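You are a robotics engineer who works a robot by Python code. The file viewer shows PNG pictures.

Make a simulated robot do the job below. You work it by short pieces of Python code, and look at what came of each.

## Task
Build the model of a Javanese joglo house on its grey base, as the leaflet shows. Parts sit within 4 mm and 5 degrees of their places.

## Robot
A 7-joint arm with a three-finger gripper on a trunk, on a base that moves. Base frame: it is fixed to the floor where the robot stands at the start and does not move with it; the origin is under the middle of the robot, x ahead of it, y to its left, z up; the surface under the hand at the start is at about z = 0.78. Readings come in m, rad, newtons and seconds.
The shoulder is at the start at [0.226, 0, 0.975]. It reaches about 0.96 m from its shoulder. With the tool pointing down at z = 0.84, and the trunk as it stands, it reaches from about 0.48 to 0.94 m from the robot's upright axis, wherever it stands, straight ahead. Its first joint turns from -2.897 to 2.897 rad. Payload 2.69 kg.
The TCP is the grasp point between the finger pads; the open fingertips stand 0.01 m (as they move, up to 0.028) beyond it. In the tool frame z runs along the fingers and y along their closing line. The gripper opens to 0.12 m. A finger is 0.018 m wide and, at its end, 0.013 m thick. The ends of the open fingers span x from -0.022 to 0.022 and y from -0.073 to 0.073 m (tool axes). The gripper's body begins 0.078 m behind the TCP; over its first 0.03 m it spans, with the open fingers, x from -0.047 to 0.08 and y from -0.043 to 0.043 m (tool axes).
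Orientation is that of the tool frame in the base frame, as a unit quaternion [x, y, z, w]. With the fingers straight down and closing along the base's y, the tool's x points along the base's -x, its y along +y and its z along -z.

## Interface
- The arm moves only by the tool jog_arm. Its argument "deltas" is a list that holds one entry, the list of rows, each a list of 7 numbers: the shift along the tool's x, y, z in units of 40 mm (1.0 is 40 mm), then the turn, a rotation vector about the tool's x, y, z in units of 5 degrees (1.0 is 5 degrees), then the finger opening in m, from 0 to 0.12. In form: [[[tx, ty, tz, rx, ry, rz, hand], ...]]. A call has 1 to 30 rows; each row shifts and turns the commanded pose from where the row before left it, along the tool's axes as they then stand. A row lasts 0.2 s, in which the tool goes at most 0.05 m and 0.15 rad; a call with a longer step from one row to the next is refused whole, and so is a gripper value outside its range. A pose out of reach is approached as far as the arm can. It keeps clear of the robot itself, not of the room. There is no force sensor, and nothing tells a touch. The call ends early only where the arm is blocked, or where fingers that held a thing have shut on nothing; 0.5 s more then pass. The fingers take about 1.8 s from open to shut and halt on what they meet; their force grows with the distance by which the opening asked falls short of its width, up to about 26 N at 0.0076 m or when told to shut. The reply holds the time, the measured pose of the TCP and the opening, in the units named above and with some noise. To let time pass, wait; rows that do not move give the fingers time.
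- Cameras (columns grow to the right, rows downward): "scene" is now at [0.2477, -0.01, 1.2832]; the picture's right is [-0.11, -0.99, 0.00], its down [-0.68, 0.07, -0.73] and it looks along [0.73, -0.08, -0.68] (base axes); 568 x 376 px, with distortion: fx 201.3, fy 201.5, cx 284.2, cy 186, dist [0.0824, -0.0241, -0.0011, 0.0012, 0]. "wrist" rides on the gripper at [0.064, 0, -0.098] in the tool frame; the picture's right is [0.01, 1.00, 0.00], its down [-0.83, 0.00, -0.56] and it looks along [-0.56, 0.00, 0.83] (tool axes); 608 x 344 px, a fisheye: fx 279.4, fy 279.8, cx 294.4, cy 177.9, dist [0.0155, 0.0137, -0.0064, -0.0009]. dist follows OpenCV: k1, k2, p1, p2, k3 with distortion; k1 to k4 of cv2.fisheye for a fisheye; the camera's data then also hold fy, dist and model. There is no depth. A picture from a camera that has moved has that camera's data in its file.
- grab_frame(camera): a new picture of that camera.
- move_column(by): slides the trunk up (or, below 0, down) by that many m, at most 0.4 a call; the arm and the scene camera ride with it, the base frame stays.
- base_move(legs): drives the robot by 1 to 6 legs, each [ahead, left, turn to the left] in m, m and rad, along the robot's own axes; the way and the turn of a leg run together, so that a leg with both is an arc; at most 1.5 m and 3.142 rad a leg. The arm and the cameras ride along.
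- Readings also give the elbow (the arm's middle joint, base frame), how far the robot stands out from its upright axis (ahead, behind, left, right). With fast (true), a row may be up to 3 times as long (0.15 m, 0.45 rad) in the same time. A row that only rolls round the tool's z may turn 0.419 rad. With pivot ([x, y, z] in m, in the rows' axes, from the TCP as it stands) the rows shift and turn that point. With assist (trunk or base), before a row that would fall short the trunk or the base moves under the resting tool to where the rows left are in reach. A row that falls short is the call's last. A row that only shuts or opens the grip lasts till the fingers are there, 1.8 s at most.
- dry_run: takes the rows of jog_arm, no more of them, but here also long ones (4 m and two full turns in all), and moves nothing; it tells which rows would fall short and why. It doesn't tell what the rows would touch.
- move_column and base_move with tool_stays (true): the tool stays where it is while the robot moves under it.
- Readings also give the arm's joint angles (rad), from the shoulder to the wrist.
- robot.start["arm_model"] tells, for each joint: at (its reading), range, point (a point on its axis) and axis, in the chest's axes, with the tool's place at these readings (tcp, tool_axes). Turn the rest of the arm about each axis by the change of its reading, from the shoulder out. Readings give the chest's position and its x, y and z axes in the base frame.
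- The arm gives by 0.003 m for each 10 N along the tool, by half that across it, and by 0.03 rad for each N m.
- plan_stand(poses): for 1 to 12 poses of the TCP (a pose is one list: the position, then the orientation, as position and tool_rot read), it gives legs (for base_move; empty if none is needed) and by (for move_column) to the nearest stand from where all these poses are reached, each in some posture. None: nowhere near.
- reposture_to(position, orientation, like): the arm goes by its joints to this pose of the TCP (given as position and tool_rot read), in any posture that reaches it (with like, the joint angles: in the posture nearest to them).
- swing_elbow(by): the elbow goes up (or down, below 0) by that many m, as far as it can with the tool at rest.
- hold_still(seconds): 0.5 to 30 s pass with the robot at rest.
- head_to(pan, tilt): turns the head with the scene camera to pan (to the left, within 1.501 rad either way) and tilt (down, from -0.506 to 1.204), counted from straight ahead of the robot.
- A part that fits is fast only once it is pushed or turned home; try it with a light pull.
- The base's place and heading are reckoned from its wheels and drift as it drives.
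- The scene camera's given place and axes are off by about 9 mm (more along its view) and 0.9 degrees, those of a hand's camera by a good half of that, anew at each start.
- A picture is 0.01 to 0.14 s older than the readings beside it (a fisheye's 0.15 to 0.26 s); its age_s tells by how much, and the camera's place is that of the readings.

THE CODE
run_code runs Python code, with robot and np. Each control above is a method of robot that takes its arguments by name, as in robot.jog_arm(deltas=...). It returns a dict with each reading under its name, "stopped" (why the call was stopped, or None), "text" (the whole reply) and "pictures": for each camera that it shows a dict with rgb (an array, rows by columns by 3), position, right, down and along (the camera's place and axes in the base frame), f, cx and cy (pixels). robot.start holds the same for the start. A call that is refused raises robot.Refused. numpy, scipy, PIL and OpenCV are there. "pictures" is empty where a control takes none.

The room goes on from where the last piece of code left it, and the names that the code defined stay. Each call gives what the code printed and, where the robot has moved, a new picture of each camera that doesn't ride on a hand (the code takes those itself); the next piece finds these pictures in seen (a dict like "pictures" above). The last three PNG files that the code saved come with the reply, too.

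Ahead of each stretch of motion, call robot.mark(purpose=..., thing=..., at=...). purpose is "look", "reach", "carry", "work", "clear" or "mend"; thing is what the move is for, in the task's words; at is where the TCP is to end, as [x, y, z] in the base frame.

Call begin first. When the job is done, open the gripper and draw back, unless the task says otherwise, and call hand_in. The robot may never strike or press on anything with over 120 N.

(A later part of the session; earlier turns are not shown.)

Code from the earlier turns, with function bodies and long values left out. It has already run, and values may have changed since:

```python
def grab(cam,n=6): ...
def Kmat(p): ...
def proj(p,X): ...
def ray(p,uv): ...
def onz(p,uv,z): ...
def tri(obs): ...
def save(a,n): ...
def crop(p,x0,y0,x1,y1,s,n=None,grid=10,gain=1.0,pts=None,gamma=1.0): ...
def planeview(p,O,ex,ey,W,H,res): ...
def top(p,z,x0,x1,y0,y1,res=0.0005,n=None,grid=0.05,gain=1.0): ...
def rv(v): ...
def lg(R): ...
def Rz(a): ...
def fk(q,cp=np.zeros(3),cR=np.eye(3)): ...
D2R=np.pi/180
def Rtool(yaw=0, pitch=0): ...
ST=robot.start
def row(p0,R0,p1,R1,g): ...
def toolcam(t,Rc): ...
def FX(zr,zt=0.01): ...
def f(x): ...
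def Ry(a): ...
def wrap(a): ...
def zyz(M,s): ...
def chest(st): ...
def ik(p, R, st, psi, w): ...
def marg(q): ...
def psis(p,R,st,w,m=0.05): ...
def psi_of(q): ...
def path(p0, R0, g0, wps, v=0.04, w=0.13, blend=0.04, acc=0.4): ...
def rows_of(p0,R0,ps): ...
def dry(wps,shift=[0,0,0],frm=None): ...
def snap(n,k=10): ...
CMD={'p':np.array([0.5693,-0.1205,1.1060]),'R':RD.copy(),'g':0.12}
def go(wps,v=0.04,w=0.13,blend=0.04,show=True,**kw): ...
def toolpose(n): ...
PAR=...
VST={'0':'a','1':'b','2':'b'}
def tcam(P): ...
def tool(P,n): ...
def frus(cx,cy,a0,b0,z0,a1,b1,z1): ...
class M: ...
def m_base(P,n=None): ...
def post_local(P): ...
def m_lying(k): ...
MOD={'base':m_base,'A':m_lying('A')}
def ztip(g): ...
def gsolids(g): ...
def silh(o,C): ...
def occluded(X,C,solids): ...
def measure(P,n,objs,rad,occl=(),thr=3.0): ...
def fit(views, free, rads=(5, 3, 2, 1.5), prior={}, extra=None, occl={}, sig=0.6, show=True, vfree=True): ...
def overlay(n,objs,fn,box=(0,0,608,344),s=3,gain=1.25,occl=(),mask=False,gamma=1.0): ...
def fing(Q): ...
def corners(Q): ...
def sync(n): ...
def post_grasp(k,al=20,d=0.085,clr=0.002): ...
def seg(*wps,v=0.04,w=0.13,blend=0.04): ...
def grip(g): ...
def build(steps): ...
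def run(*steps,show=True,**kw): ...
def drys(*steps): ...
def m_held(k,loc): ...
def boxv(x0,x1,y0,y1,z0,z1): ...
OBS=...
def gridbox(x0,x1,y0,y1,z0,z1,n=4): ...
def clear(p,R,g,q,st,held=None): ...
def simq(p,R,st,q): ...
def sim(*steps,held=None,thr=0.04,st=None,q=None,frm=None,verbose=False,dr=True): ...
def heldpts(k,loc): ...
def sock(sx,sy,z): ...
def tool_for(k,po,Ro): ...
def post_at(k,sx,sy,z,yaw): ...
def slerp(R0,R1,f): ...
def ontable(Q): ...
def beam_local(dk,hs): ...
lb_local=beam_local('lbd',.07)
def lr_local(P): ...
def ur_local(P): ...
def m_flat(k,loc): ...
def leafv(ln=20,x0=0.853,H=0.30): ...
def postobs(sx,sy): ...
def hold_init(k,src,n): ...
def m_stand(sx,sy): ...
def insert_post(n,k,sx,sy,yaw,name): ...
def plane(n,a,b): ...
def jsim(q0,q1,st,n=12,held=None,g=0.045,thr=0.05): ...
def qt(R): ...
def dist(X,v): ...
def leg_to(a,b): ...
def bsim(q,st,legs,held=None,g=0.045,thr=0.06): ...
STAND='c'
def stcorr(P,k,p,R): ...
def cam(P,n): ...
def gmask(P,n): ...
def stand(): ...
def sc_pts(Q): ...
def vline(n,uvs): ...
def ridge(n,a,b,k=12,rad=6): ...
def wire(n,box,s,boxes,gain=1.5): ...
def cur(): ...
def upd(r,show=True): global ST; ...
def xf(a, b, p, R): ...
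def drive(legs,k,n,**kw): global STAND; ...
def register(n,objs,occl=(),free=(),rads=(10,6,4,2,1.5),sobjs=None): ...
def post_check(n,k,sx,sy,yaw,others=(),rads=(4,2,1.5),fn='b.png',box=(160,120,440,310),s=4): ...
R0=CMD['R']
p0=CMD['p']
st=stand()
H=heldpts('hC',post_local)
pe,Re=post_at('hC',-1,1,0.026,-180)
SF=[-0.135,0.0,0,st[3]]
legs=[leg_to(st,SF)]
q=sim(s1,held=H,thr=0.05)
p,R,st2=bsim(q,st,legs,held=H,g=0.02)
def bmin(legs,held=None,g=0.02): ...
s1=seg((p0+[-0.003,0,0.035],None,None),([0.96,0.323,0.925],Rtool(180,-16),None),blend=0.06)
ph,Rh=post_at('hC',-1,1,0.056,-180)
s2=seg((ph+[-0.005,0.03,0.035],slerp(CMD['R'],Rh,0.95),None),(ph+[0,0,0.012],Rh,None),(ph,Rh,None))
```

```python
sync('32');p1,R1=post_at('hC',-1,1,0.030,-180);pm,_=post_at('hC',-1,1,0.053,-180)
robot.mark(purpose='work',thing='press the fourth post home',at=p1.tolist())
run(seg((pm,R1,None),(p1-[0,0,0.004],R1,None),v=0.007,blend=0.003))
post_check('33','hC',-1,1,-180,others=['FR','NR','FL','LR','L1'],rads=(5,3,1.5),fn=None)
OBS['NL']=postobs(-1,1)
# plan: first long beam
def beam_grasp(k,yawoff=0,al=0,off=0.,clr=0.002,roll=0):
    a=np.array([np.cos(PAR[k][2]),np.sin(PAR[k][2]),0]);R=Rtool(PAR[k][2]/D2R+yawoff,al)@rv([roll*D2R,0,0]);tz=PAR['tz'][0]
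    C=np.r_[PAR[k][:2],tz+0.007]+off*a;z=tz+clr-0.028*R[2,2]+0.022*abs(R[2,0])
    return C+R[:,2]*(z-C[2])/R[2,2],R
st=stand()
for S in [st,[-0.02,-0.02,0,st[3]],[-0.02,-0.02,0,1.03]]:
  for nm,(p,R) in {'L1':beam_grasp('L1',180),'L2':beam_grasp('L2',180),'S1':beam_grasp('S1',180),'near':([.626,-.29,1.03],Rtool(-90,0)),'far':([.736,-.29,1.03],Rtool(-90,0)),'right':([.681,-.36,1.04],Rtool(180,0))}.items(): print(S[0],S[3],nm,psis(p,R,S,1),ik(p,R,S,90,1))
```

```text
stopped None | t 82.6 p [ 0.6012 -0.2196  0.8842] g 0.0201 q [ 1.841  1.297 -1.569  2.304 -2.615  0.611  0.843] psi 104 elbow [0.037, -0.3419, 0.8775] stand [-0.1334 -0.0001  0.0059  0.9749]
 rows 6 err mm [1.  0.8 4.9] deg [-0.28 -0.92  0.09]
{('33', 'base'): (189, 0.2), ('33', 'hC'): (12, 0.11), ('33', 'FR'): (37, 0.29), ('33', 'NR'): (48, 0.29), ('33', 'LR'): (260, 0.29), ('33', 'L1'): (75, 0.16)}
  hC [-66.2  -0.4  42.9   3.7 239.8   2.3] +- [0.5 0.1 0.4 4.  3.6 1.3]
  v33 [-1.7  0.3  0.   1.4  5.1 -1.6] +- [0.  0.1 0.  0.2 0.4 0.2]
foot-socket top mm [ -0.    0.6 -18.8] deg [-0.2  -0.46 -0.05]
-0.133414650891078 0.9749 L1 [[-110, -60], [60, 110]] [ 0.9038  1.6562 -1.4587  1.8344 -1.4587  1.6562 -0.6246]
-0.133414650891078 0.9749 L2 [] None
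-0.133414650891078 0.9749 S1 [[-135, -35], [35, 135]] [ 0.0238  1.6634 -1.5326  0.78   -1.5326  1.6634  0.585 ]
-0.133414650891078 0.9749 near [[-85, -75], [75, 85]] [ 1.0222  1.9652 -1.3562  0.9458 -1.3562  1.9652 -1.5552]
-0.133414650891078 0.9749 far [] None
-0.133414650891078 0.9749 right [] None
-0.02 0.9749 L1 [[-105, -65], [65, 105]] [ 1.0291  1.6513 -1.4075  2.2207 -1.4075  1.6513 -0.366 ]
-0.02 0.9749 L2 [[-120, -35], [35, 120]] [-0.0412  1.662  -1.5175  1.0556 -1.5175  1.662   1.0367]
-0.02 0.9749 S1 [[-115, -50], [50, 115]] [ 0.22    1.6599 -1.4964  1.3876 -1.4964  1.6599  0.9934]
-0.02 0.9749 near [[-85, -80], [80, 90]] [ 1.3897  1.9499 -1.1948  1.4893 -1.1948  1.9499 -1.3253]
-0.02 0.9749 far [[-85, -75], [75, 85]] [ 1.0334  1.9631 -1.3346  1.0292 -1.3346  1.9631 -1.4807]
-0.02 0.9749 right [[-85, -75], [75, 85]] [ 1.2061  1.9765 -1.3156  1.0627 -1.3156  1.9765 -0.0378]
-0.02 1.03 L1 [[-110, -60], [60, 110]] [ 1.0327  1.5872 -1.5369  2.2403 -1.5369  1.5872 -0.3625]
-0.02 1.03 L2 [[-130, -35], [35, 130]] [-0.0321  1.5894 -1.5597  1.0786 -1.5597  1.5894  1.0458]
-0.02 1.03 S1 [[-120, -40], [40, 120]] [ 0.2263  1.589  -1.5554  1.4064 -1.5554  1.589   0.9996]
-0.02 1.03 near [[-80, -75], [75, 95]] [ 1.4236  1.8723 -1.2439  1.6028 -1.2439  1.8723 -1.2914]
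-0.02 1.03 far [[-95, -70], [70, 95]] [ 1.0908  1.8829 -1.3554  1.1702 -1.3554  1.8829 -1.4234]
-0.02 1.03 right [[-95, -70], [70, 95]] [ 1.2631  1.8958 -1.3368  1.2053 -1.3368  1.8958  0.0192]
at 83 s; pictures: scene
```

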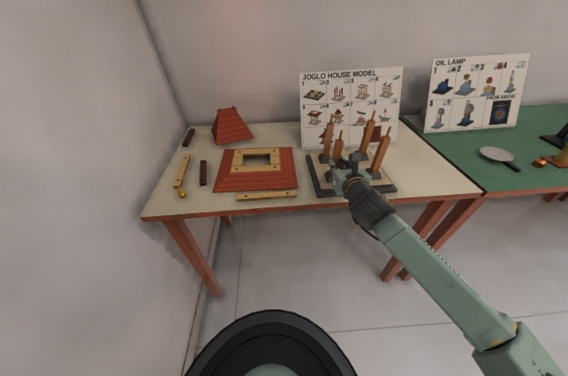

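```python
p0=CMD['p']+[0,0,0.004];R0=CMD['R'];pr=p0+[-0.048,0,0.014]
s1=seg((p0,None,None),v=0.012);s2=grip(0.04);s3=seg((pr,None,None))
pg,Rg=beam_grasp('L1',180,0,0.015);print(pg,Rg)
pm=pg+[-0.12,0,0.01];pm[2]=0.815
# the hand is off the table's front edge here; trunk and base then bring it over the beam
s4=seg(([0.52,-0.14,0.91+.06],slerp(R0,Rg,0.3),None),(pg+[-0.12,0,0.055],Rg,0.033))
q=sim(s1,s2,s3);st=stand();st[3]+=0.06
q=sim(s4,st=st,q=q,frm=(pr+[0,0,.06],R0,0.04));bsim(q,st,[[0.12,0,0]],g=0.033)
print(dry([(pr,R0)]+[(np.array(a[0])-[0,0,.06],a[1]) for a in s4[1]]))
```

```text
[0.5819 0.028  0.8088] [[ 0.0001  1.      0.    ]
 [ 1.     -0.0001  0.    ]
 [ 0.      0.     -1.    ]]
rows 4 end q [ 1.99  1.34 -1.56  2.42 -2.51  0.6   0.81] psi 102 margin (np.float64(0.15), 4)
   ('fing', 'hbase') [(1, 27), (2, 30), (3, 37)]
   ('fing', 'NL') [(1, -1), (2, 10), (3, 22), (4, 33)]
(5, 'every row is in reach')
rows 17 end q [ 1.09  2.08 -1.62  2.25 -1.19  1.23 -0.48] psi 62 margin (np.float64(0.06), 13)
   ('fing', 'NL') [(1, 33), (2, 35), (3, 39)]
base end [-0.013  0.001  0.006  1.035] tcp [0.5822 0.0287 0.8638]
   ('fing', 'table') [(3, 58), (4, 58), (5, 58), (6, 58), (7, 58), (8, 58), (9, 58), (10, 58)]
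   ('fing', 'L1') [(4, 53), (5, 47), (6, 44), (7, 43), (8, 43), (9, 43), (10, 43)]
   ('fing', 'lroof') [(8, 60), (9, 54), (10, 48)]
every row is in reach
at 83 s; pictures: scene
```

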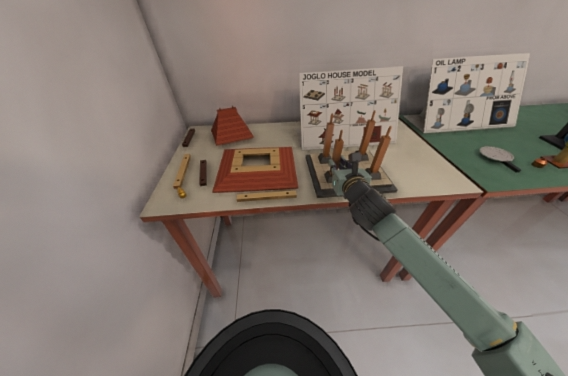

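```python
ph=pg+[0,0,0.028]
s4=seg(([0.535,-0.14,0.905],slerp(R0,Rg,0.3),None),(ph+[0,0,0.015],Rg,0.033),(ph,Rg,None))
sim(s1,s2,s3,s4)
robot.mark(purpose='clear',thing='fourth post',at=pr.tolist())
run(s1,s2,s3);snap('34');VST['34']='f'
robot.mark(purpose='reach',thing='first long beam',at=pg.tolist())
run(s4);snap('35');VST['35']='f'
fit({'35':['L1','LR','base','NL','FL']},['L1'],rads=(8,5,3,1.5),prior={'L1':(PAR['L1'].copy(),np.array([.002,.002,.008]))},sig=0.3)
print(tool(PAR,'35')[0]-ph);overlay('35',['L1','LR','base','NL','FL','NR','FR'],'a.png',s=2.5)
```

```text
rows 22 end q [ 0.88  2.01 -1.67  1.81 -1.16  1.38 -0.69] psi 66 margin (np.float64(0.1), 17)
   ('fing', 'hbase') [(1, 27), (2, 30), (3, 37)]
   ('fing', 'NL') [(1, -1), (2, 10), (3, 22), (4, 33), (5, 32), (6, 31), (7, 32)]
   ('fing', 'L1') [(19, 39), (20, 35), (21, 30), (22, 17)]
   ('fing', 'lroof') [(21, 36), (22, 25)]
   ('fing', 'table') [(22, 31)]
(23, 'every row is in reach')
stopped None | t 84.6 p [ 0.5536 -0.2196  0.8974] g 0.0405 q [ 1.984  1.349 -1.569  2.421 -2.546  0.588  0.838] psi 102 elbow [-0.0147, -0.3313, 0.899] stand [-0.1329 -0.0008  0.0059  0.976 ]
 rows 5 err mm [1.4 0.8 0.1] deg [-0.21 -0.44 -0.  ]
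stopped None | t 89.2 p [0.5832 0.0287 0.8366] g 0.034 q [ 0.885  1.908 -1.581  1.817 -1.251  1.477 -0.649] psi 74 elbow [0.3361, -0.2419, 1.0952] stand [-0.1339 -0.0009  0.0059  0.975 ]
 rows 18 err mm [ 1.3  0.7 -0.2] deg [ 0.   -0.32  0.1 ]
{('35', 'L1'): (61, 0.17), ('35', 'LR'): (138, 0.19), ('35', 'base'): (4, 0.47)}
  L1 [ 581.3   12.5 1567.1] +- [0.1 0.2 1. ]
  v35 [-1.   0.9  2.3 -0.6  4.6 -1.4] +- [0.1 0.2 0.1 0.7 0.6 0.8]
[-0.      0.001   0.0024]
at 89 s; pictures: scene, a.png
```

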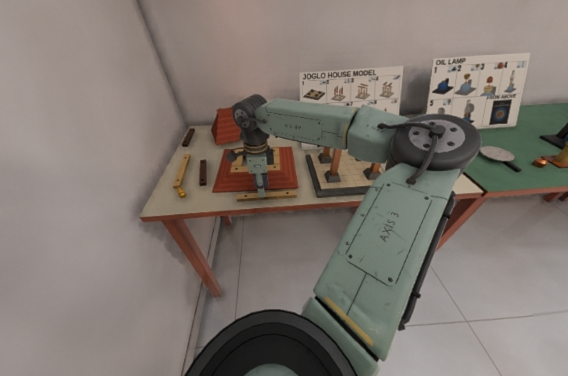

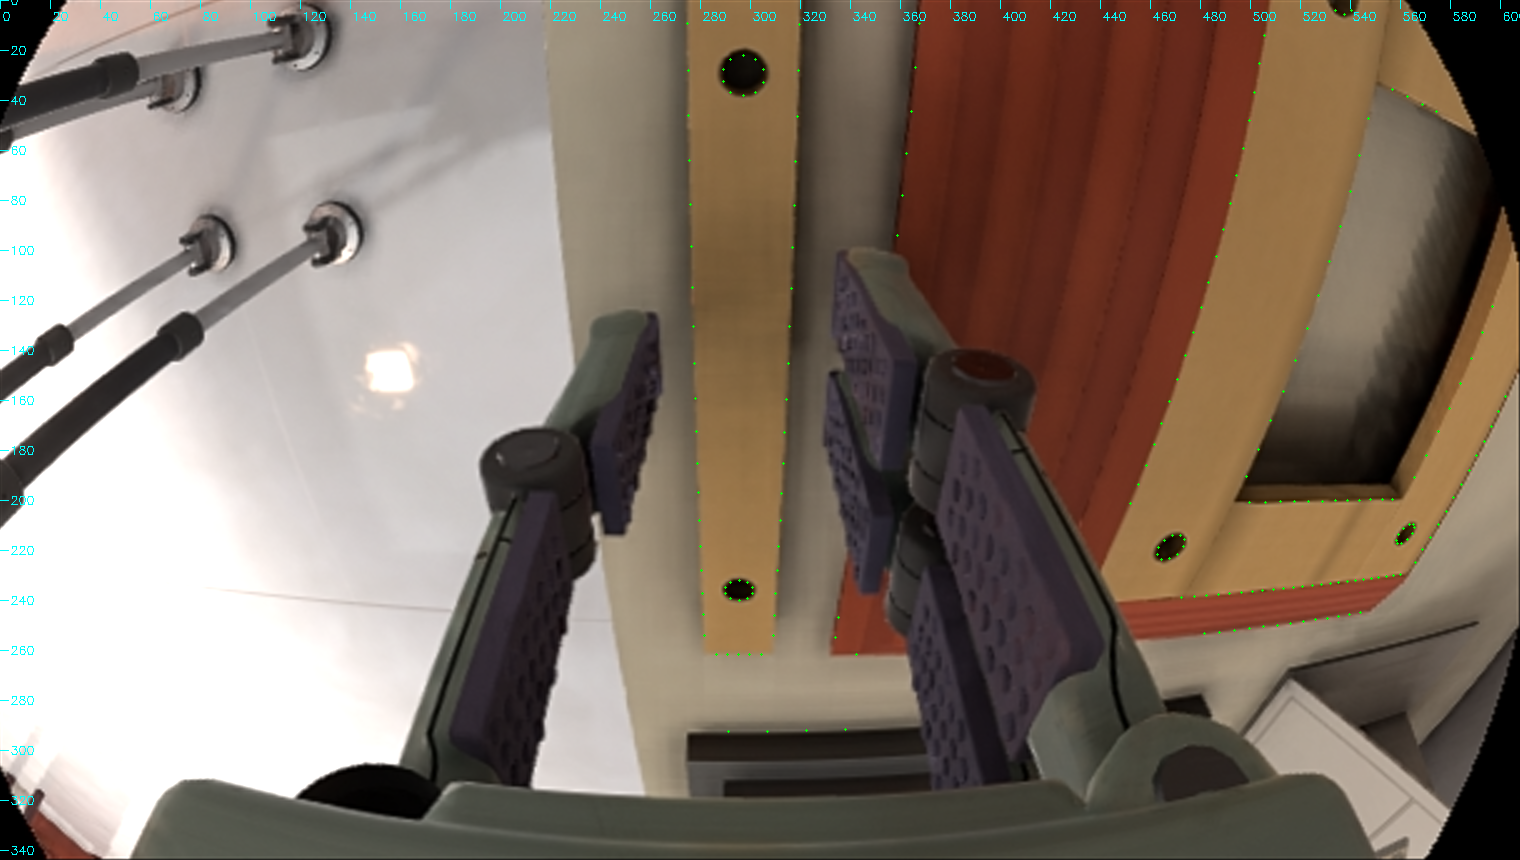

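```python
PAR['lbd']=np.array([.1,.011,.014,.0048]);PAR['lrd'][8]=.0047;PAR['sbd']=np.array([.0737,.011,.014,.0047])
fit({'35':['L1']},['L1','lbd'],rads=(3,2,1.5),prior={'L1':(PAR['L1'].copy(),np.array([.001,.001,.004])),'lbd':(PAR['lbd'].copy(),np.array([.0003,.0001,.0001,.001]))},sig=0.3)
print(tool(PAR,'35')[0]-ph)
a=overlay('35',['L1','LR'],None,box=(265,0,335,60),s=9);b=overlay('35',['L1','LR'],None,box=(265,210,335,270),s=9);save(np.hstack([a,b]),'a.png')
overlay('35',['L1','LR'],'b.png',box=(440,0,608,270),s=4)
```

```text
{('35', 'L1'): (63, 0.1)}
  L1 [ 581.8   12.3 1567.8] +- [0.8 0.8 2.4]
  lbd [100.   11.   14.    4.7] +- [0.2 0.  0.1 0. ]
  v35 [-0.7  0.2  2.1 -1.9  0.2 -0.4] +- [0.8 0.8 0.3 2.6 3.  2.4]
[0.0003 0.0003 0.0021]
at 89 s; pictures: a.png, b.png
```

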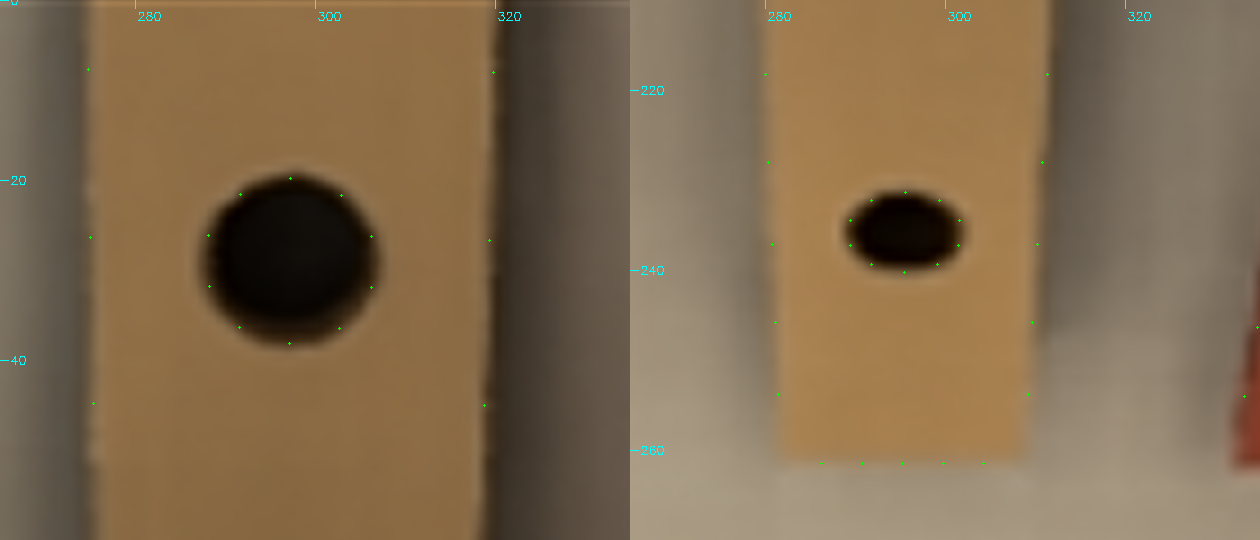

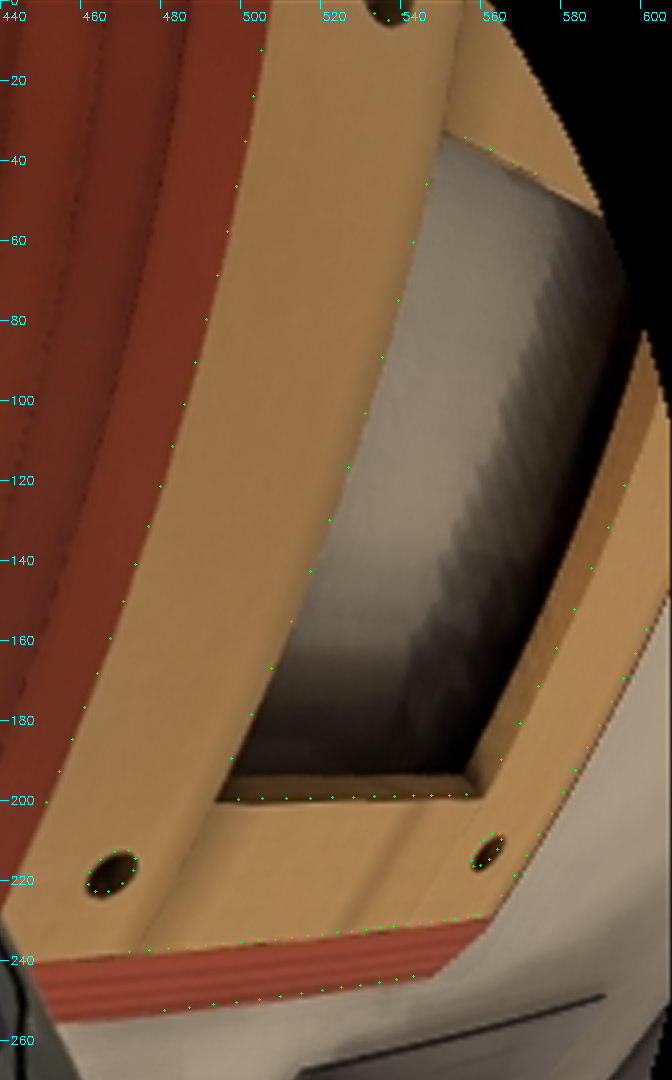

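```python
def hold_flat(k,src,n,loc):
    p,R=tool(PAR,n);PAR[k]=np.r_[R.T@(np.r_[PAR[src][:2],PAR['tz']]-p),0,0,0];HR[k]=R.T@Rz(PAR[src][2]);MOD[k]=m_held2(k,loc);LOC[k]=loc
HR={};LOC={}
def m_held2(k,loc):
    def f(P,n):
        p,R=tool(P,n[1:] if n[0]=='s' else n);return loc(P).out(p+R@P[k][:3],R@rv(P[k][3:])@HR[k])
    return f
def hpose(k,n): p,R=tool(PAR,n);return p+R@PAR[k][:3],R@rv(PAR[k][3:])@HR[k]
def tool_for2(k,po,Ro): R=Ro@(rv(PAR[k][3:])@HR[k]).T;return np.array(po)-R@PAR[k][:3],R
def hpts(k): o=LOC[k](PAR).out(PAR[k][:3],rv(PAR[k][3:])@HR[k]);return np.concatenate(o['S']+[o['X']])
def m_stand(k,sx,sy):
    def f(P,n=None):
        d=P['p'+k];return post_local(P).out(np.r_[P['base'][:2],P['tz']]+Rz(P['base'][2])@[sx*.055,sy*.07,P['pz'][0]]+d[:3],rv(d[3:])@Rz(P['base'][2])@Rtool(0,-90))
    return f
PS={'FR':(1,-1),'NR':(-1,-1),'FL':(1,1),'NL':(-1,1)}
for k,s in PS.items(): PAR['p'+k]=np.zeros(6);MOD[k]=m_stand(k,*s)
PPR={'p'+k:(np.zeros(6),np.r_[.0005,.0005,.002,.005,.005,.02]) for k in PS}
def pin(k,h=0.18): d=PAR['p'+k];return sock(*PS[k],PAR['pz'][0])+d[:3]+rv(d[3:])@[0,0,h]
sync('35');pg,Rg=beam_grasp('L1',180,0,0.015,clr=0.003)
run(seg((pg,Rg,None),v=0.018),grip(0.0))
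snap('36');VST['36']='f'
fit({'36':['L1']},['L1'],rads=(5,3,1.5),prior={'L1':(PAR['L1'].copy(),np.array([.001,.001,.008]))},sig=0.3)
hold_flat('hL1','L1','36',lb_local);print(PAR['hL1'])
robot.mark(purpose='carry',thing='first long beam onto the far posts',at=[0.736,-0.275,0.987])
upd(robot.move_column(by=0.058));snap('37');VST['37']='f';sync('37');H=hpts('hL1')
pm,Rm=tool_for2('hL1',sock(1,0,0.252)-[0.12,0,0],Rz(np.pi/2+PAR['base'][2]));print(pm)
s1=seg(([0.585,-0.02,1.04],Rm,None),(pm,Rm,None),blend=0.09)
q=sim(s1,held=H);bsim(q,stand(),[[0.12,0,0]],held=H,g=0.02)
```

```text
stopped None | t 91.1 p [0.5817 0.0279 0.8088] g 0.0219 q [ 0.878  1.873 -1.627  1.829 -1.288  1.445 -0.641] psi 74 elbow [0.3435, -0.2413, 1.0787] stand [-0.1339 -0.0009  0.0059  0.975 ]
 rows 5 err mm [-0.1  0.6 -1. ] deg [0.16 0.16 0.27]
{('36', 'L1'): (52, 0.12)}
  L1 [ 581.6   12.3 1569.2] +- [0.8 0.8 2.8]
  v36 [ 0.2  0.   0.1 -4.6  0.2 -0.2] +- [0.8 0.8 0.2 1.8 3.  2.8]
[-0.0149 -0.0002  0.0301  0.      0.      0.    ]
stopped None | t 92.4 p [0.5812 0.0283 0.8651] g 0.0219 q [ 0.88   1.871 -1.63   1.831 -1.29   1.442 -0.641] psi 74 elbow [0.3394, -0.2436, 1.1367] stand [-0.1318  0.0004  0.0059  1.0341]
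[ 0.6164 -0.2751  1.0608]
rows 13 end q [ 1.11  2.03 -1.5   1.13 -1.18  1.82 -1.49] psi 78 margin (np.float64(0.09), 7)
   ('held', 'NL') [(7, 27), (8, 24), (9, 26), (10, 29), (11, 32), (12, 35), (13, 36)]
   ('fing', 'NL') [(10, 32), (11, 35), (12, 38)]
   ('held', 'NR') [(11, 33), (12, 35), (13, 36)]
(13, 'every row is in reach')
base end [-0.012  0.001  0.006  1.034] tcp [ 0.7365 -0.2746  1.0609]
   ('held', 'NR') [(1, 36), (2, 36), (3, 36), (4, 40), (5, 46), (6, 55)]
   ('fing', 'NL') [(1, 44), (2, 47), (3, 52), (4, 53), (5, 55), (6, 60)]
   ('held', 'NL') [(1, 36), (2, 36), (3, 36), (4, 40), (5, 46), (6, 55)]
   ('fing', 'FL') [(4, 59), (5, 52), (6, 47), (7, 44), (8, 44), (9, 44), (10, 44)]
   ('held', 'FR') [(5, 53), (6, 45), (7, 39), (8, 36), (9, 36), (10, 36)]
   ('held', 'FL') [(5, 53), (6, 45), (7, 39), (8, 36), (9, 36), (10, 36)]
at 92 s; pictures: scene
```

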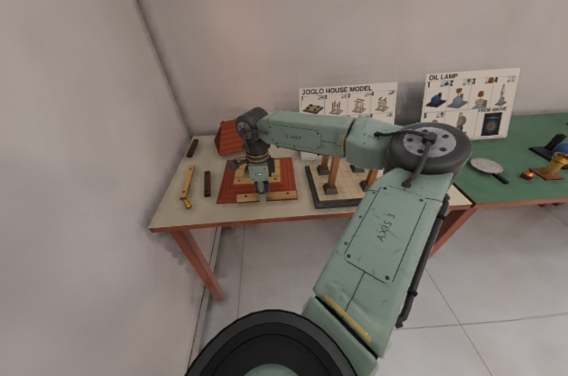

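```python
s1=seg(([0.585,-0.01,1.05],Rm,None),(pm,Rm,None),blend=0.09);assert 'every' in drys(s1)[1]
run(s1);snap('38');VST['38']='f';assert bmin([[0.12,0,0]],H)>0.025
drive([[0.12,0,0]],'g','39')
PO=['FR','NR','FL','NL']
fit({'38':['base','hL1']+PO,'34':['base','LR']+PO},[],rads=(6,4,2,1.5),sig=0.3,show=False)
register('39',['base']+PO,free=['hL1'],rads=(8,5,3,1.5))
fit({'39':['base']+PO,'38':['base']+PO,'34':['base']+PO,'27':['base','FR','NR','FL'],'32':['base','FR','NR']},['p'+k for k in PO],rads=(2,1.5),sig=0.3,prior=PPR,occl={'39':['hL1'],'38':['hL1'],'32':['hC']})
for k in PO: print(k,(pin(k)-sock(*PS[k],0.21))*1000)
overlay('38',['base','hL1']+PO,'a.png',s=2.5);overlay('39',['base','hL1']+PO,'b.png',s=2.5)
```

```text
stopped None | t 95.5 p [ 0.6157 -0.2765  1.0617] g 0.0219 q [ 1.101  1.976 -1.422  1.115 -1.262  1.874 -1.477] psi 84 elbow [0.2739, -0.2774, 1.1815] stand [-0.1318  0.0004  0.006   1.0344]
 rows 13 err mm [-0.7 -1.4  0.9] deg [-0.15 -0.03 -0.13]
[(('held', 'NL'), 37), (('held', 'FL'), 37), (('held', 'FR'), 37), (('held', 'NR'), 37)]
stopped None | t 97.0 p [ 0.735  -0.277   1.0618] g 0.0219 q [ 1.101  1.976 -1.422  1.117 -1.262  1.874 -1.475] psi 84 elbow [0.393, -0.2785, 1.1794] stand [-0.0128  0.0013  0.0028  1.0358]
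{('39', 'base'): (218, 0.12), ('39', 'NR'): (62, 0.18), ('39', 'NL'): (53, 0.15), ('39', 'hL1'): (52, 0.14)}
  stg [ 0.8  8.3 18.6] +- [1.2 1.2 3. ]
  hL1 [-14.9  -0.1  29.9  -0.    1.6  -0.1] +- [0.1 0.1 0.2 3.9 2.4 0.5]
  v39 [-0.  -0.   0.9 -0.5 -4.9  0.1] +- [1.2 1.2 0.1 0.5 0.5 3. ]
{('39', 'base'): (219, 0.11), ('39', 'NR'): (62, 0.09), ('39', 'NL'): (54, 0.11), ('38', 'base'): (207, 0.1), ('38', 'FR'): (31, 0.06), ('38', 'FL'): (51, 0.1), ('34', 'base'): (230, 0.15), ('34', 'FR'): (38, 0.08), ('34', 'NR'): (62, 0.07), ('34', 'NL'): (28, 0.19), ('27', 'base'): (203, 0.12), ('27', 'FR'): (55, 0.08), ('27', 'NR'): (41, 0.11), ('27', 'FL'): (52, 0.13), ('32', 'base'): (151, 0.18), ('32', 'FR'): (58, 0.1), ('32', 'NR'): (65, 0.06)}
  pFR [-0.3  0.4 -0.1  0.7 -0.6 -5.3] +- [0.3 0.2 0.1 1.6 2.  3.5]
  pNR [-0.1 -0.3 -0.1  1.8 -0.4 -6.2] +- [0.1 0.1 0.1 1.2 1.  2.6]
  pFL [-0.1  0.2 -0.1  0.7 -0.8 -0.9] +- [0.4 0.1 0.3 1.1 3.  6.5]
  pNL [-0.1  0.4 -0.4  0.6  2.2 -1.1] +- [0.4 0.1 0.7 1.  3.3 5.8]
  v39 [ 0.6  0.5  1.1 -2.1 -2.8 -0.1] +- [0.3 0.2 0.2 0.9 1.  0.6]
  v38 [-1.2 -0.  -0.3  2.5 -0.3 -1.2] +- [0.2 0.2 0.2 0.8 0.8 0.7]
  v34 [-2.4  0.3 -0.6 -1.4 -0.  -1.8] +- [0.1 0.1 0.1 0.5 0.6 0.4]
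  v27 [-1.1 -0.  -0.7 -0.7 -0.9 -1. ] +- [0.1 0.1 0.1 0.7 0.7 0.5]
  v32 [-1.1 -0.9 -0.6  2.   1.2 -1.9] +- [0.1 0.1 0.1 0.7 0.6 0.4]
FR [-0.4535  0.2491 -0.4607]
NR [-0.2167 -0.6399 -0.46  ]
FL [-0.2825  0.0761 -0.4556]
NL [ 0.3175  0.3364 -0.8018]
at 97 s; pictures: scene, a.png, b.png
```

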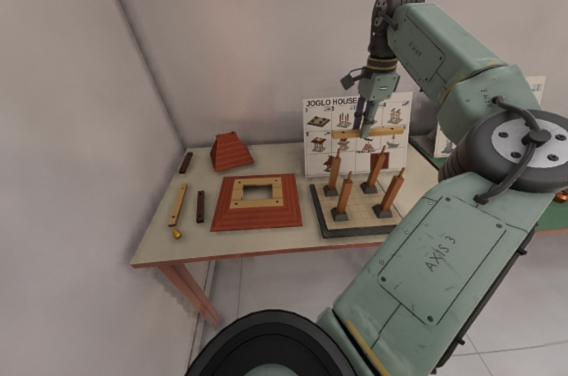

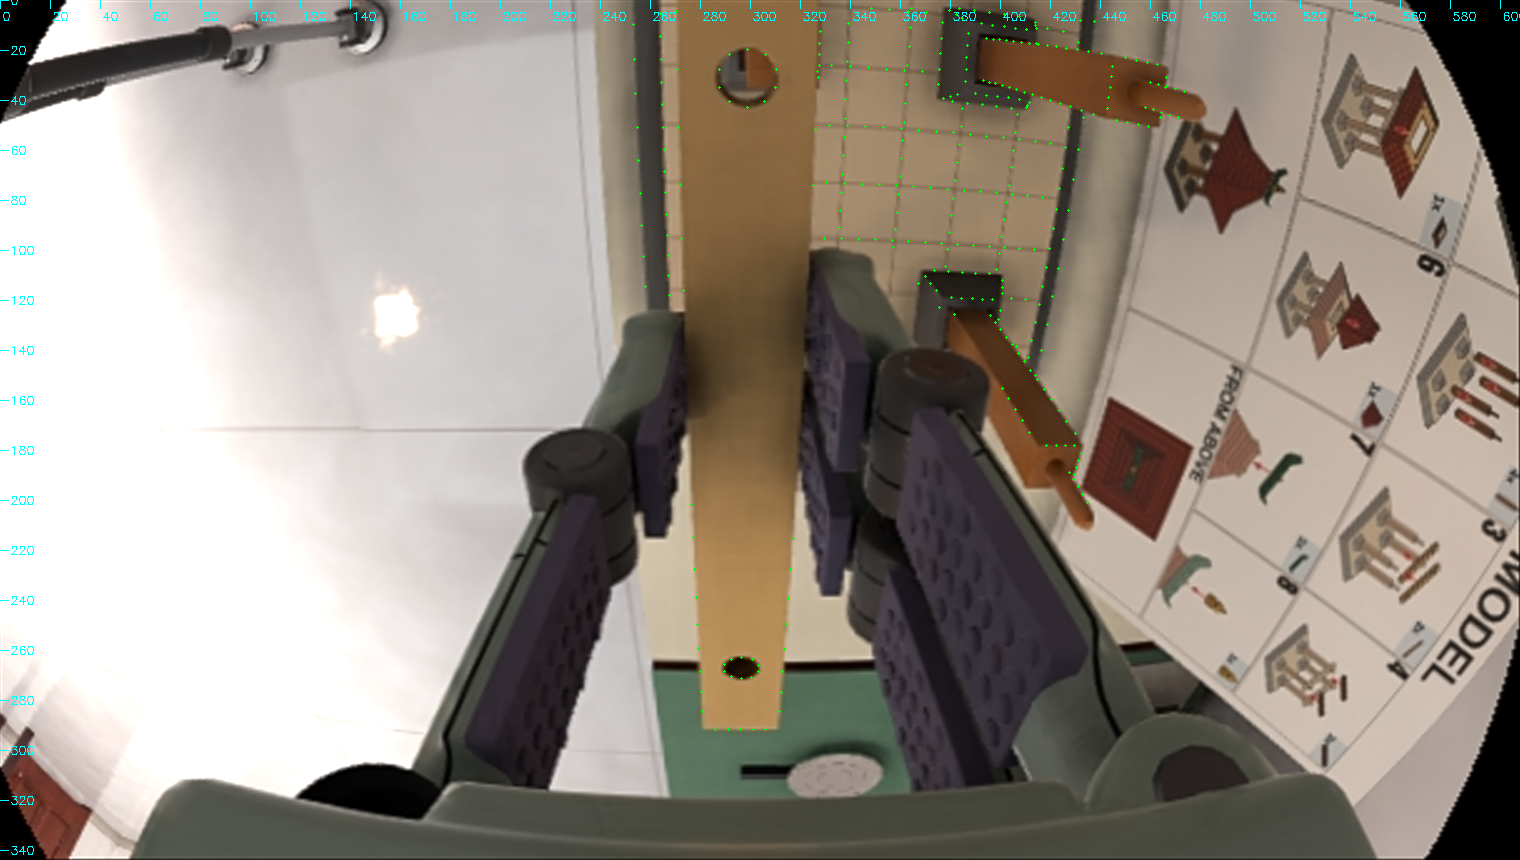

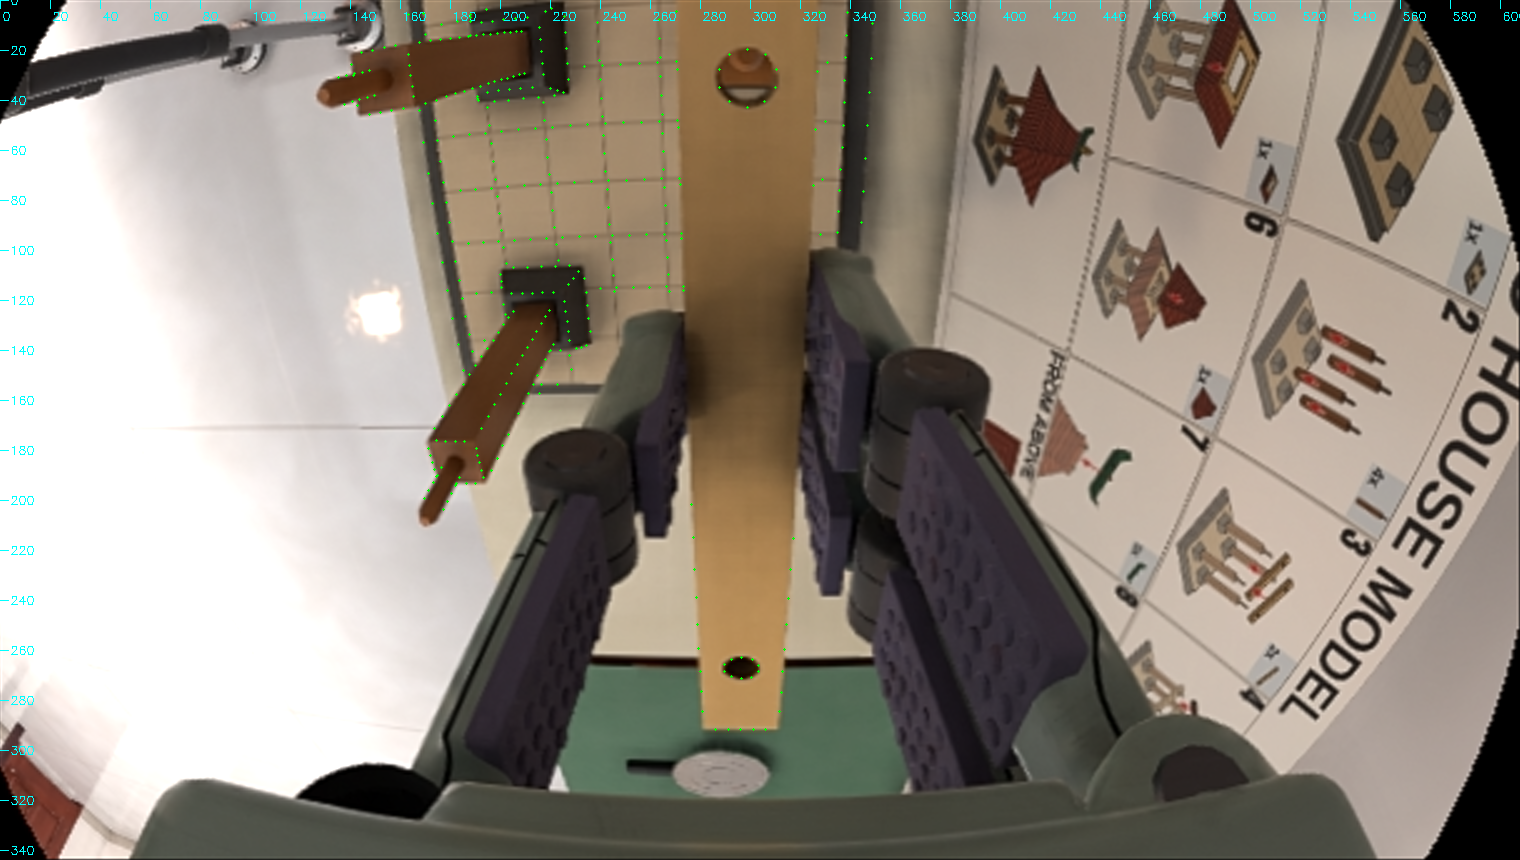

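```python
def tipz(n,k,uv):
    c=cam(PAR,n);hs=np.arange(.17,.2,.0002);e=[np.linalg.norm(proj(c,pin(k,h))-uv) for h in hs];return pin(k,hs[np.argmin(e)])[2]-PAR['tz'][0],min(e)
print(tipz('39','NL',(130,38.6)),tipz('39','NR',(170.5,208.3)),tipz('38','FL',(480,43)))
def beam_target(k,a,b,z):
    A,B=pin(a),pin(b);c=(A+B)/2;c[2]=PAR['tz'][0]+z;d=B-A;an=np.arctan2(d[1],d[0]);return c,Rz(an)
def held_check(n,k,tgt,objs,rads=(4,2,1.5),fn='b.png',box=(0,0,608,344),s=2,hs=np.r_[[.001]*3,[.004,.01,.01]]):
    snap(n);VST[n]=STAND
    fit({n:list(objs)+[k]},[k],rads=rads,prior={k:(PAR[k].copy(),hs)},sig=0.3)
    p,R=hpose(k,n);print('part-target mm',((p-tgt[0])*1000).round(1),'deg',(lg(R@tgt[1].T)/D2R).round(2))
    if fn: overlay(n,list(objs)+[k],fn,box=box,s=s)
ZS=0.1777
sync('39');p1,R1=tool_for2('hL1',*beam_target('hL1','FR','FL',0.219));print(p1-CMD['p'],lg(R1@CMD['R'].T)/D2R)
run(seg((p1,R1,None),v=0.02))
held_check('40','hL1',beam_target('hL1','FR','FL',ZS),['base']+PO,box=(90,0,400,120),s=4)
```

```text
(np.float64(0.21139818451276038), np.float64(0.669136066782813)) (np.float64(0.21213998091758435), np.float64(0.7003948755015282)) (np.float64(0.2123443585455822), np.float64(0.8467931207464207))
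[ 0.0003  0.0014 -0.0361] [0.1018 0.1301 0.1318]
stopped None | t 98.2 p [ 0.7365 -0.2757  1.025 ] g 0.0219 q [ 1.133  1.929 -1.44   1.203 -1.281  1.819 -1.438] psi 84 elbow [0.3889, -0.288, 1.1639] stand [-0.0137 -0.0008  0.0057  1.0358]
 rows 4 err mm [ 0.4 -0.8 -2.6] deg [ 0.02  0.05 -0.22]
{('40', 'base'): (212, 0.1), ('40', 'NR'): (62, 0.08), ('40', 'NL'): (55, 0.08), ('40', 'hL1'): (52, 0.18)}
  hL1 [-14.9  -0.1  29.8  -0.2   2.2  -0.3] +- [0.1 0.1 0.2 3.9 2.4 0.5]
  v40 [ 1.1  0.3  1.6 -0.2 -1.2 -0.3] +- [0.1 0.1 0.1 0.4 0.4 0.5]
part-target mm [ 1.3 -0.4 41.3] deg [-0.01 -0.01 -0.17]
at 98 s; pictures: scene, b.png
```

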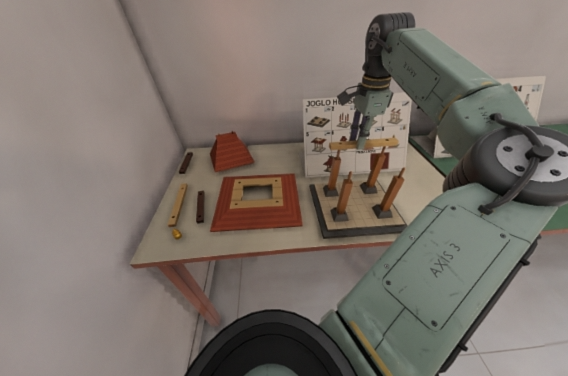

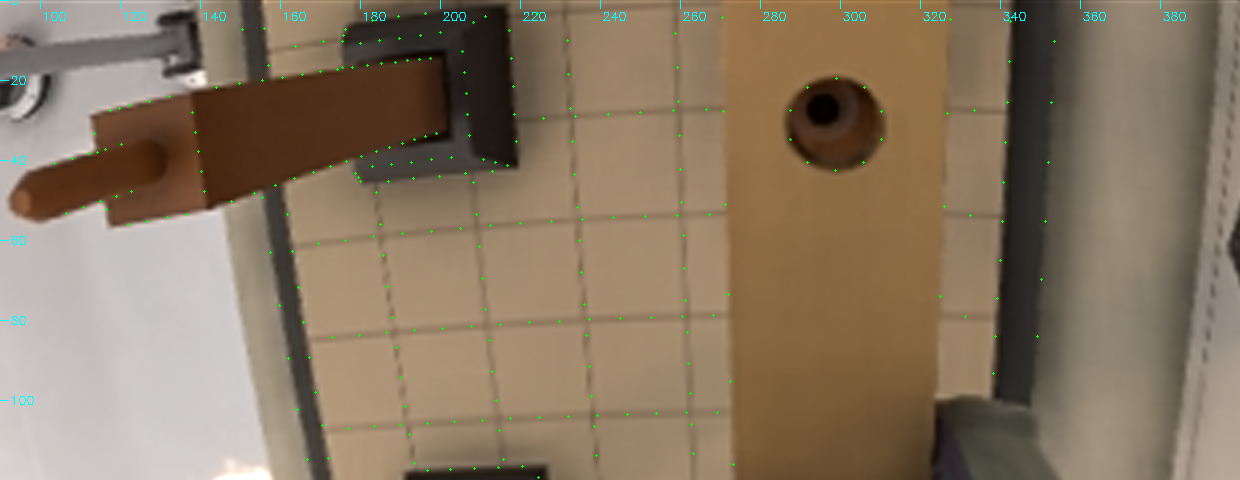

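```python
PAR['pd'][2]=0.034
sync('40');pa,R1=tool_for2('hL1',*beam_target('hL1','FR','FL',0.214));p1,_=tool_for2('hL1',*beam_target('hL1','FR','FL',ZS-0.002))
run(seg((pa,R1,None),(p1,R1,None),v=0.008,blend=0.003))
held_check('41','hL1',beam_target('hL1','FR','FL',ZS),['base']+PO,rads=(6,3,1.5))
```

```text
stopped None | t 100.0 p [ 0.7348 -0.2751  0.9855] g 0.0219 q [ 1.164  1.876 -1.463  1.285 -1.307  1.759 -1.405] psi 84 elbow [0.3815, -0.3019, 1.145] stand [-0.0142 -0.0007  0.0057  1.0361]
 rows 8 err mm [-1.3 -0.2  1.3] deg [ 0.06 -0.12 -0.21]
{('41', 'base'): (207, 0.1), ('41', 'FR'): (6, 0.18), ('41', 'NR'): (60, 0.1), ('41', 'FL'): (6, 0.24), ('41', 'NL'): (55, 0.12), ('41', 'hL1'): (46, 0.15)}
  hL1 [-14.7  -0.1  29.8  -0.4   6.9  -0.4] +- [0.1 0.1 0.2 3.9 2.7 0.5]
  v41 [ 1.   0.7  0.1 -1.1  2.  -0. ] +- [0.  0.1 0.1 0.3 0.3 0.3]
part-target mm [-0.6  1.   0.3] deg [ 0.27  0.02 -0.14]
at 100 s; pictures: scene, b.png
```

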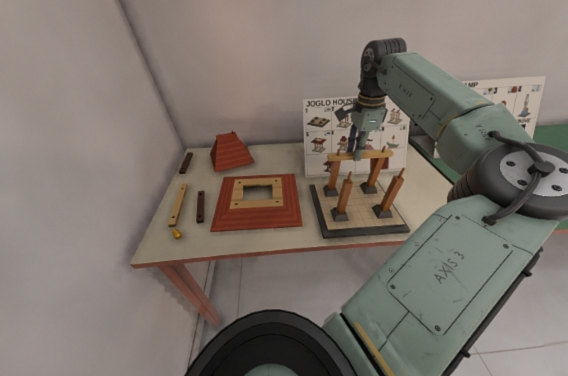

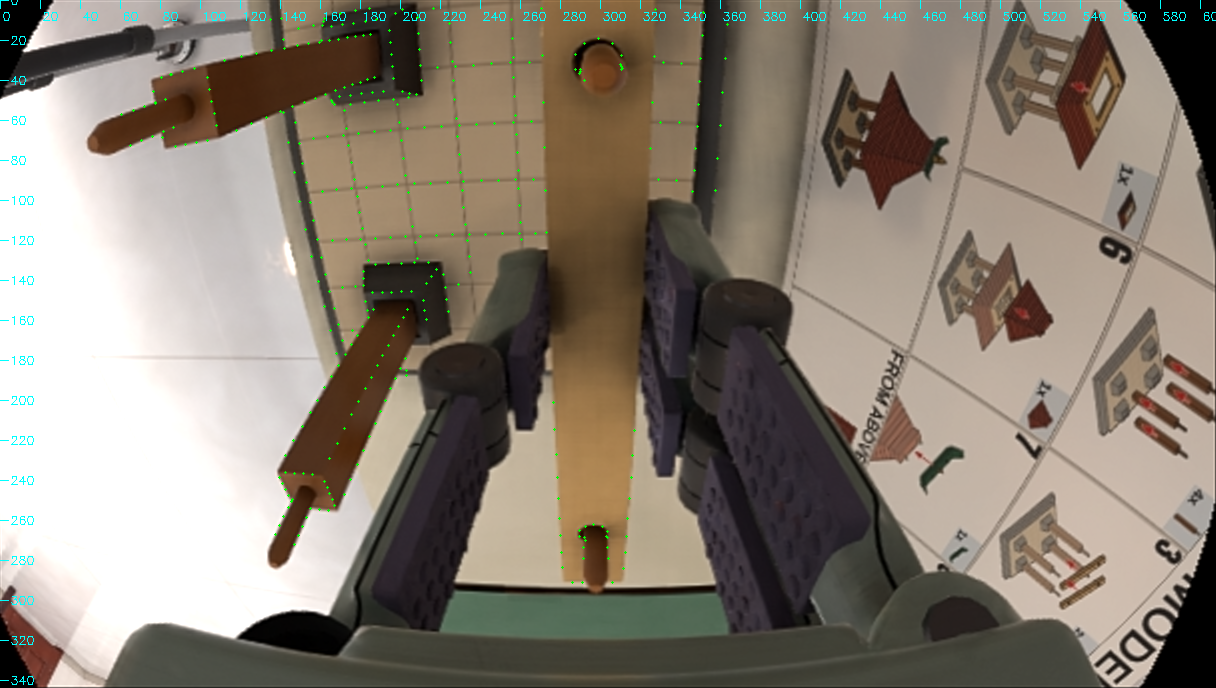

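```python
def m_fixed(k,loc): return lambda P,n=None: loc(P).out(P[k][:3],rv(P[k][3:])@HR[k])
def placed(k,hk,n):
    p,R=hpose(hk,n);an=np.arctan2(R[1,0],R[0,0]);PAR[k]=np.r_[p,0,0,0];HR[k]=Rz(an);LOC[k]=LOC[hk];MOD[k]=m_fixed(k,LOC[hk]);OBS[k]=np.concatenate(MOD[k](PAR)['S'])
def chk(*steps,**kw):
    q=sim(*steps,dr=False,**kw);d=drys(*steps);print(d);assert 'every' in d[1];return q
placed('BF','hL1','41');del OBS['L1']
p0=CMD['p']+[0,0,0.0015];R0=CMD['R'];pg,Rg=beam_grasp('L2',180,0,0.015,clr=0.003);ph=pg+[0,0,0.028]
pr=p0+[0,0,0.05]
s1=seg((p0,None,None));s2=grip(0.04);s3=seg((pr,None,None))
s4=seg((pr+[0,0.03,0.018],None,None),([0.74,-0.12,1.05],slerp(R0,Rg,0.25),None),(ph+[0,-0.02,0.04],Rg,None),(ph+[0,0,0.012],Rg,None),(ph,Rg,None),v=0.047,blend=0.07)
chk(s1,s2,s3,s4)
robot.mark(purpose='clear',thing='first long beam',at=pr.tolist())
run(s1,s2,s3);snap('42');VST['42']=STAND
fit({'42':['base','BF']+PO},['BF'],rads=(4,2,1.5),sig=0.3,prior={'BF':(PAR['BF'].copy(),np.r_[[.002]*3,.01,.002,.01])})
```

```text
rows 21 end q [-0.01  1.81 -1.87  1.09 -1.21  1.43  0.98] psi 68 margin (np.float64(0.13), 12)
   ('fing', 'FL') [(1, 21), (2, 24), (3, 24), (4, 27), (5, 25), (6, 32), (7, 30)]
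   ('fing', 'BF') [(1, -2), (2, 8), (3, 26), (4, 38)]
   ('fore', 'lwall') [(20, 36), (21, 32)]
   ('fing', 'L2') [(20, 34), (21, 19)]
   ('fing', 'table') [(21, 32)]
   ('fing', 'S1') [(21, 33)]
(22, 'every row is in reach')
stopped None | t 101.8 p [ 0.7337 -0.2762  1.0358] g 0.04 q [ 1.129  1.939 -1.431  1.187 -1.274  1.836 -1.449] psi 84 elbow [0.392, -0.2871, 1.1654] stand [-0.0138 -0.0008  0.0057  1.0358]
 rows 5 err mm [-2.4 -1.2  0.1] deg [0.14 0.12 0.28]
{('42', 'base'): (256, 0.13), ('42', 'BF'): (59, 0.19), ('42', 'FR'): (6, 0.15), ('42', 'NR'): (31, 0.09), ('42', 'FL'): (6, 0.62), ('42', 'NL'): (55, 0.07)}
  BF [ 735.1 -289.2  956.9    1.5    0.     1.7] +- [0.1 0.1 0.4 3.8 2.  0.7]
  v42 [ 1.5  0.7 -4.1 -0.4 -1.1 -3.5] +- [0.1 0.1 0.1 0.4 0.3 0.4]
at 102 s; pictures: scene
```

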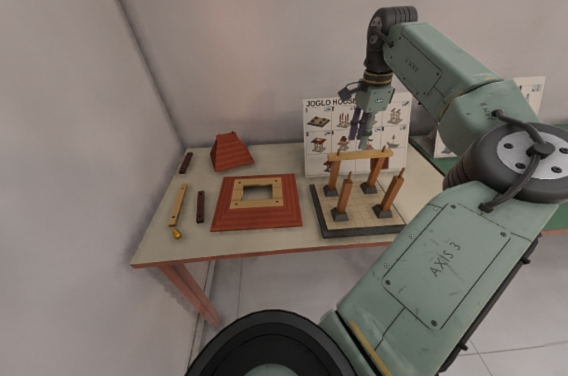

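```python
def hover_fit(n,k,others=(),fn='a.png',rads=(8,5,3,1.5),gain=1.3):
    snap(n);VST[n]=STAND;k0=PAR[k].copy()
    fit({n:[k]+list(others)},[k],rads=rads,prior={k:(k0,np.array([.002,.002,.008]))},sig=0.3)
    print('tool-cmd',((tool(PAR,n)[0]-CMD['p'])*1000).round(1),'part moved',((PAR[k]-k0)*1000).round(1))
    if fn: overlay(n,[k]+list(others),fn,s=2,gain=gain)
    sync(n)
robot.mark(purpose='reach',thing='second long beam',at=pg.tolist())
run(s4,grip(0.04));hover_fit('43','L2',['S1','LR'])
```

```text
stopped None | t 105.7 p [0.7671 0.3352 0.8356] g 0.04 q [ 0.01   1.766 -1.777  1.119 -1.306  1.475  1.012] psi 74 elbow [0.5721, 0.0267, 1.0961] stand [-0.0138 -0.0009  0.0057  1.0359]
 rows 18 err mm [-4.5  0.6 -2.2] deg [0.   0.   0.31]
{('43', 'L2'): (61, 0.13), ('43', 'S1'): (42, 0.41), ('43', 'LR'): (142, 0.1)}
  L2 [756.7 333.6  64.2] +- [0.1 0.1 0.7]
  v43 [ 1.5  0.3  1.4  1.   4.6 -6.9] +- [0.1 0.1 0.1 0.5 0.6 0.4]
tool-cmd [-3.   0.5  0.2] part moved [ 0.1  0.  -0.8]
at 106 s; pictures: scene, a.png
```

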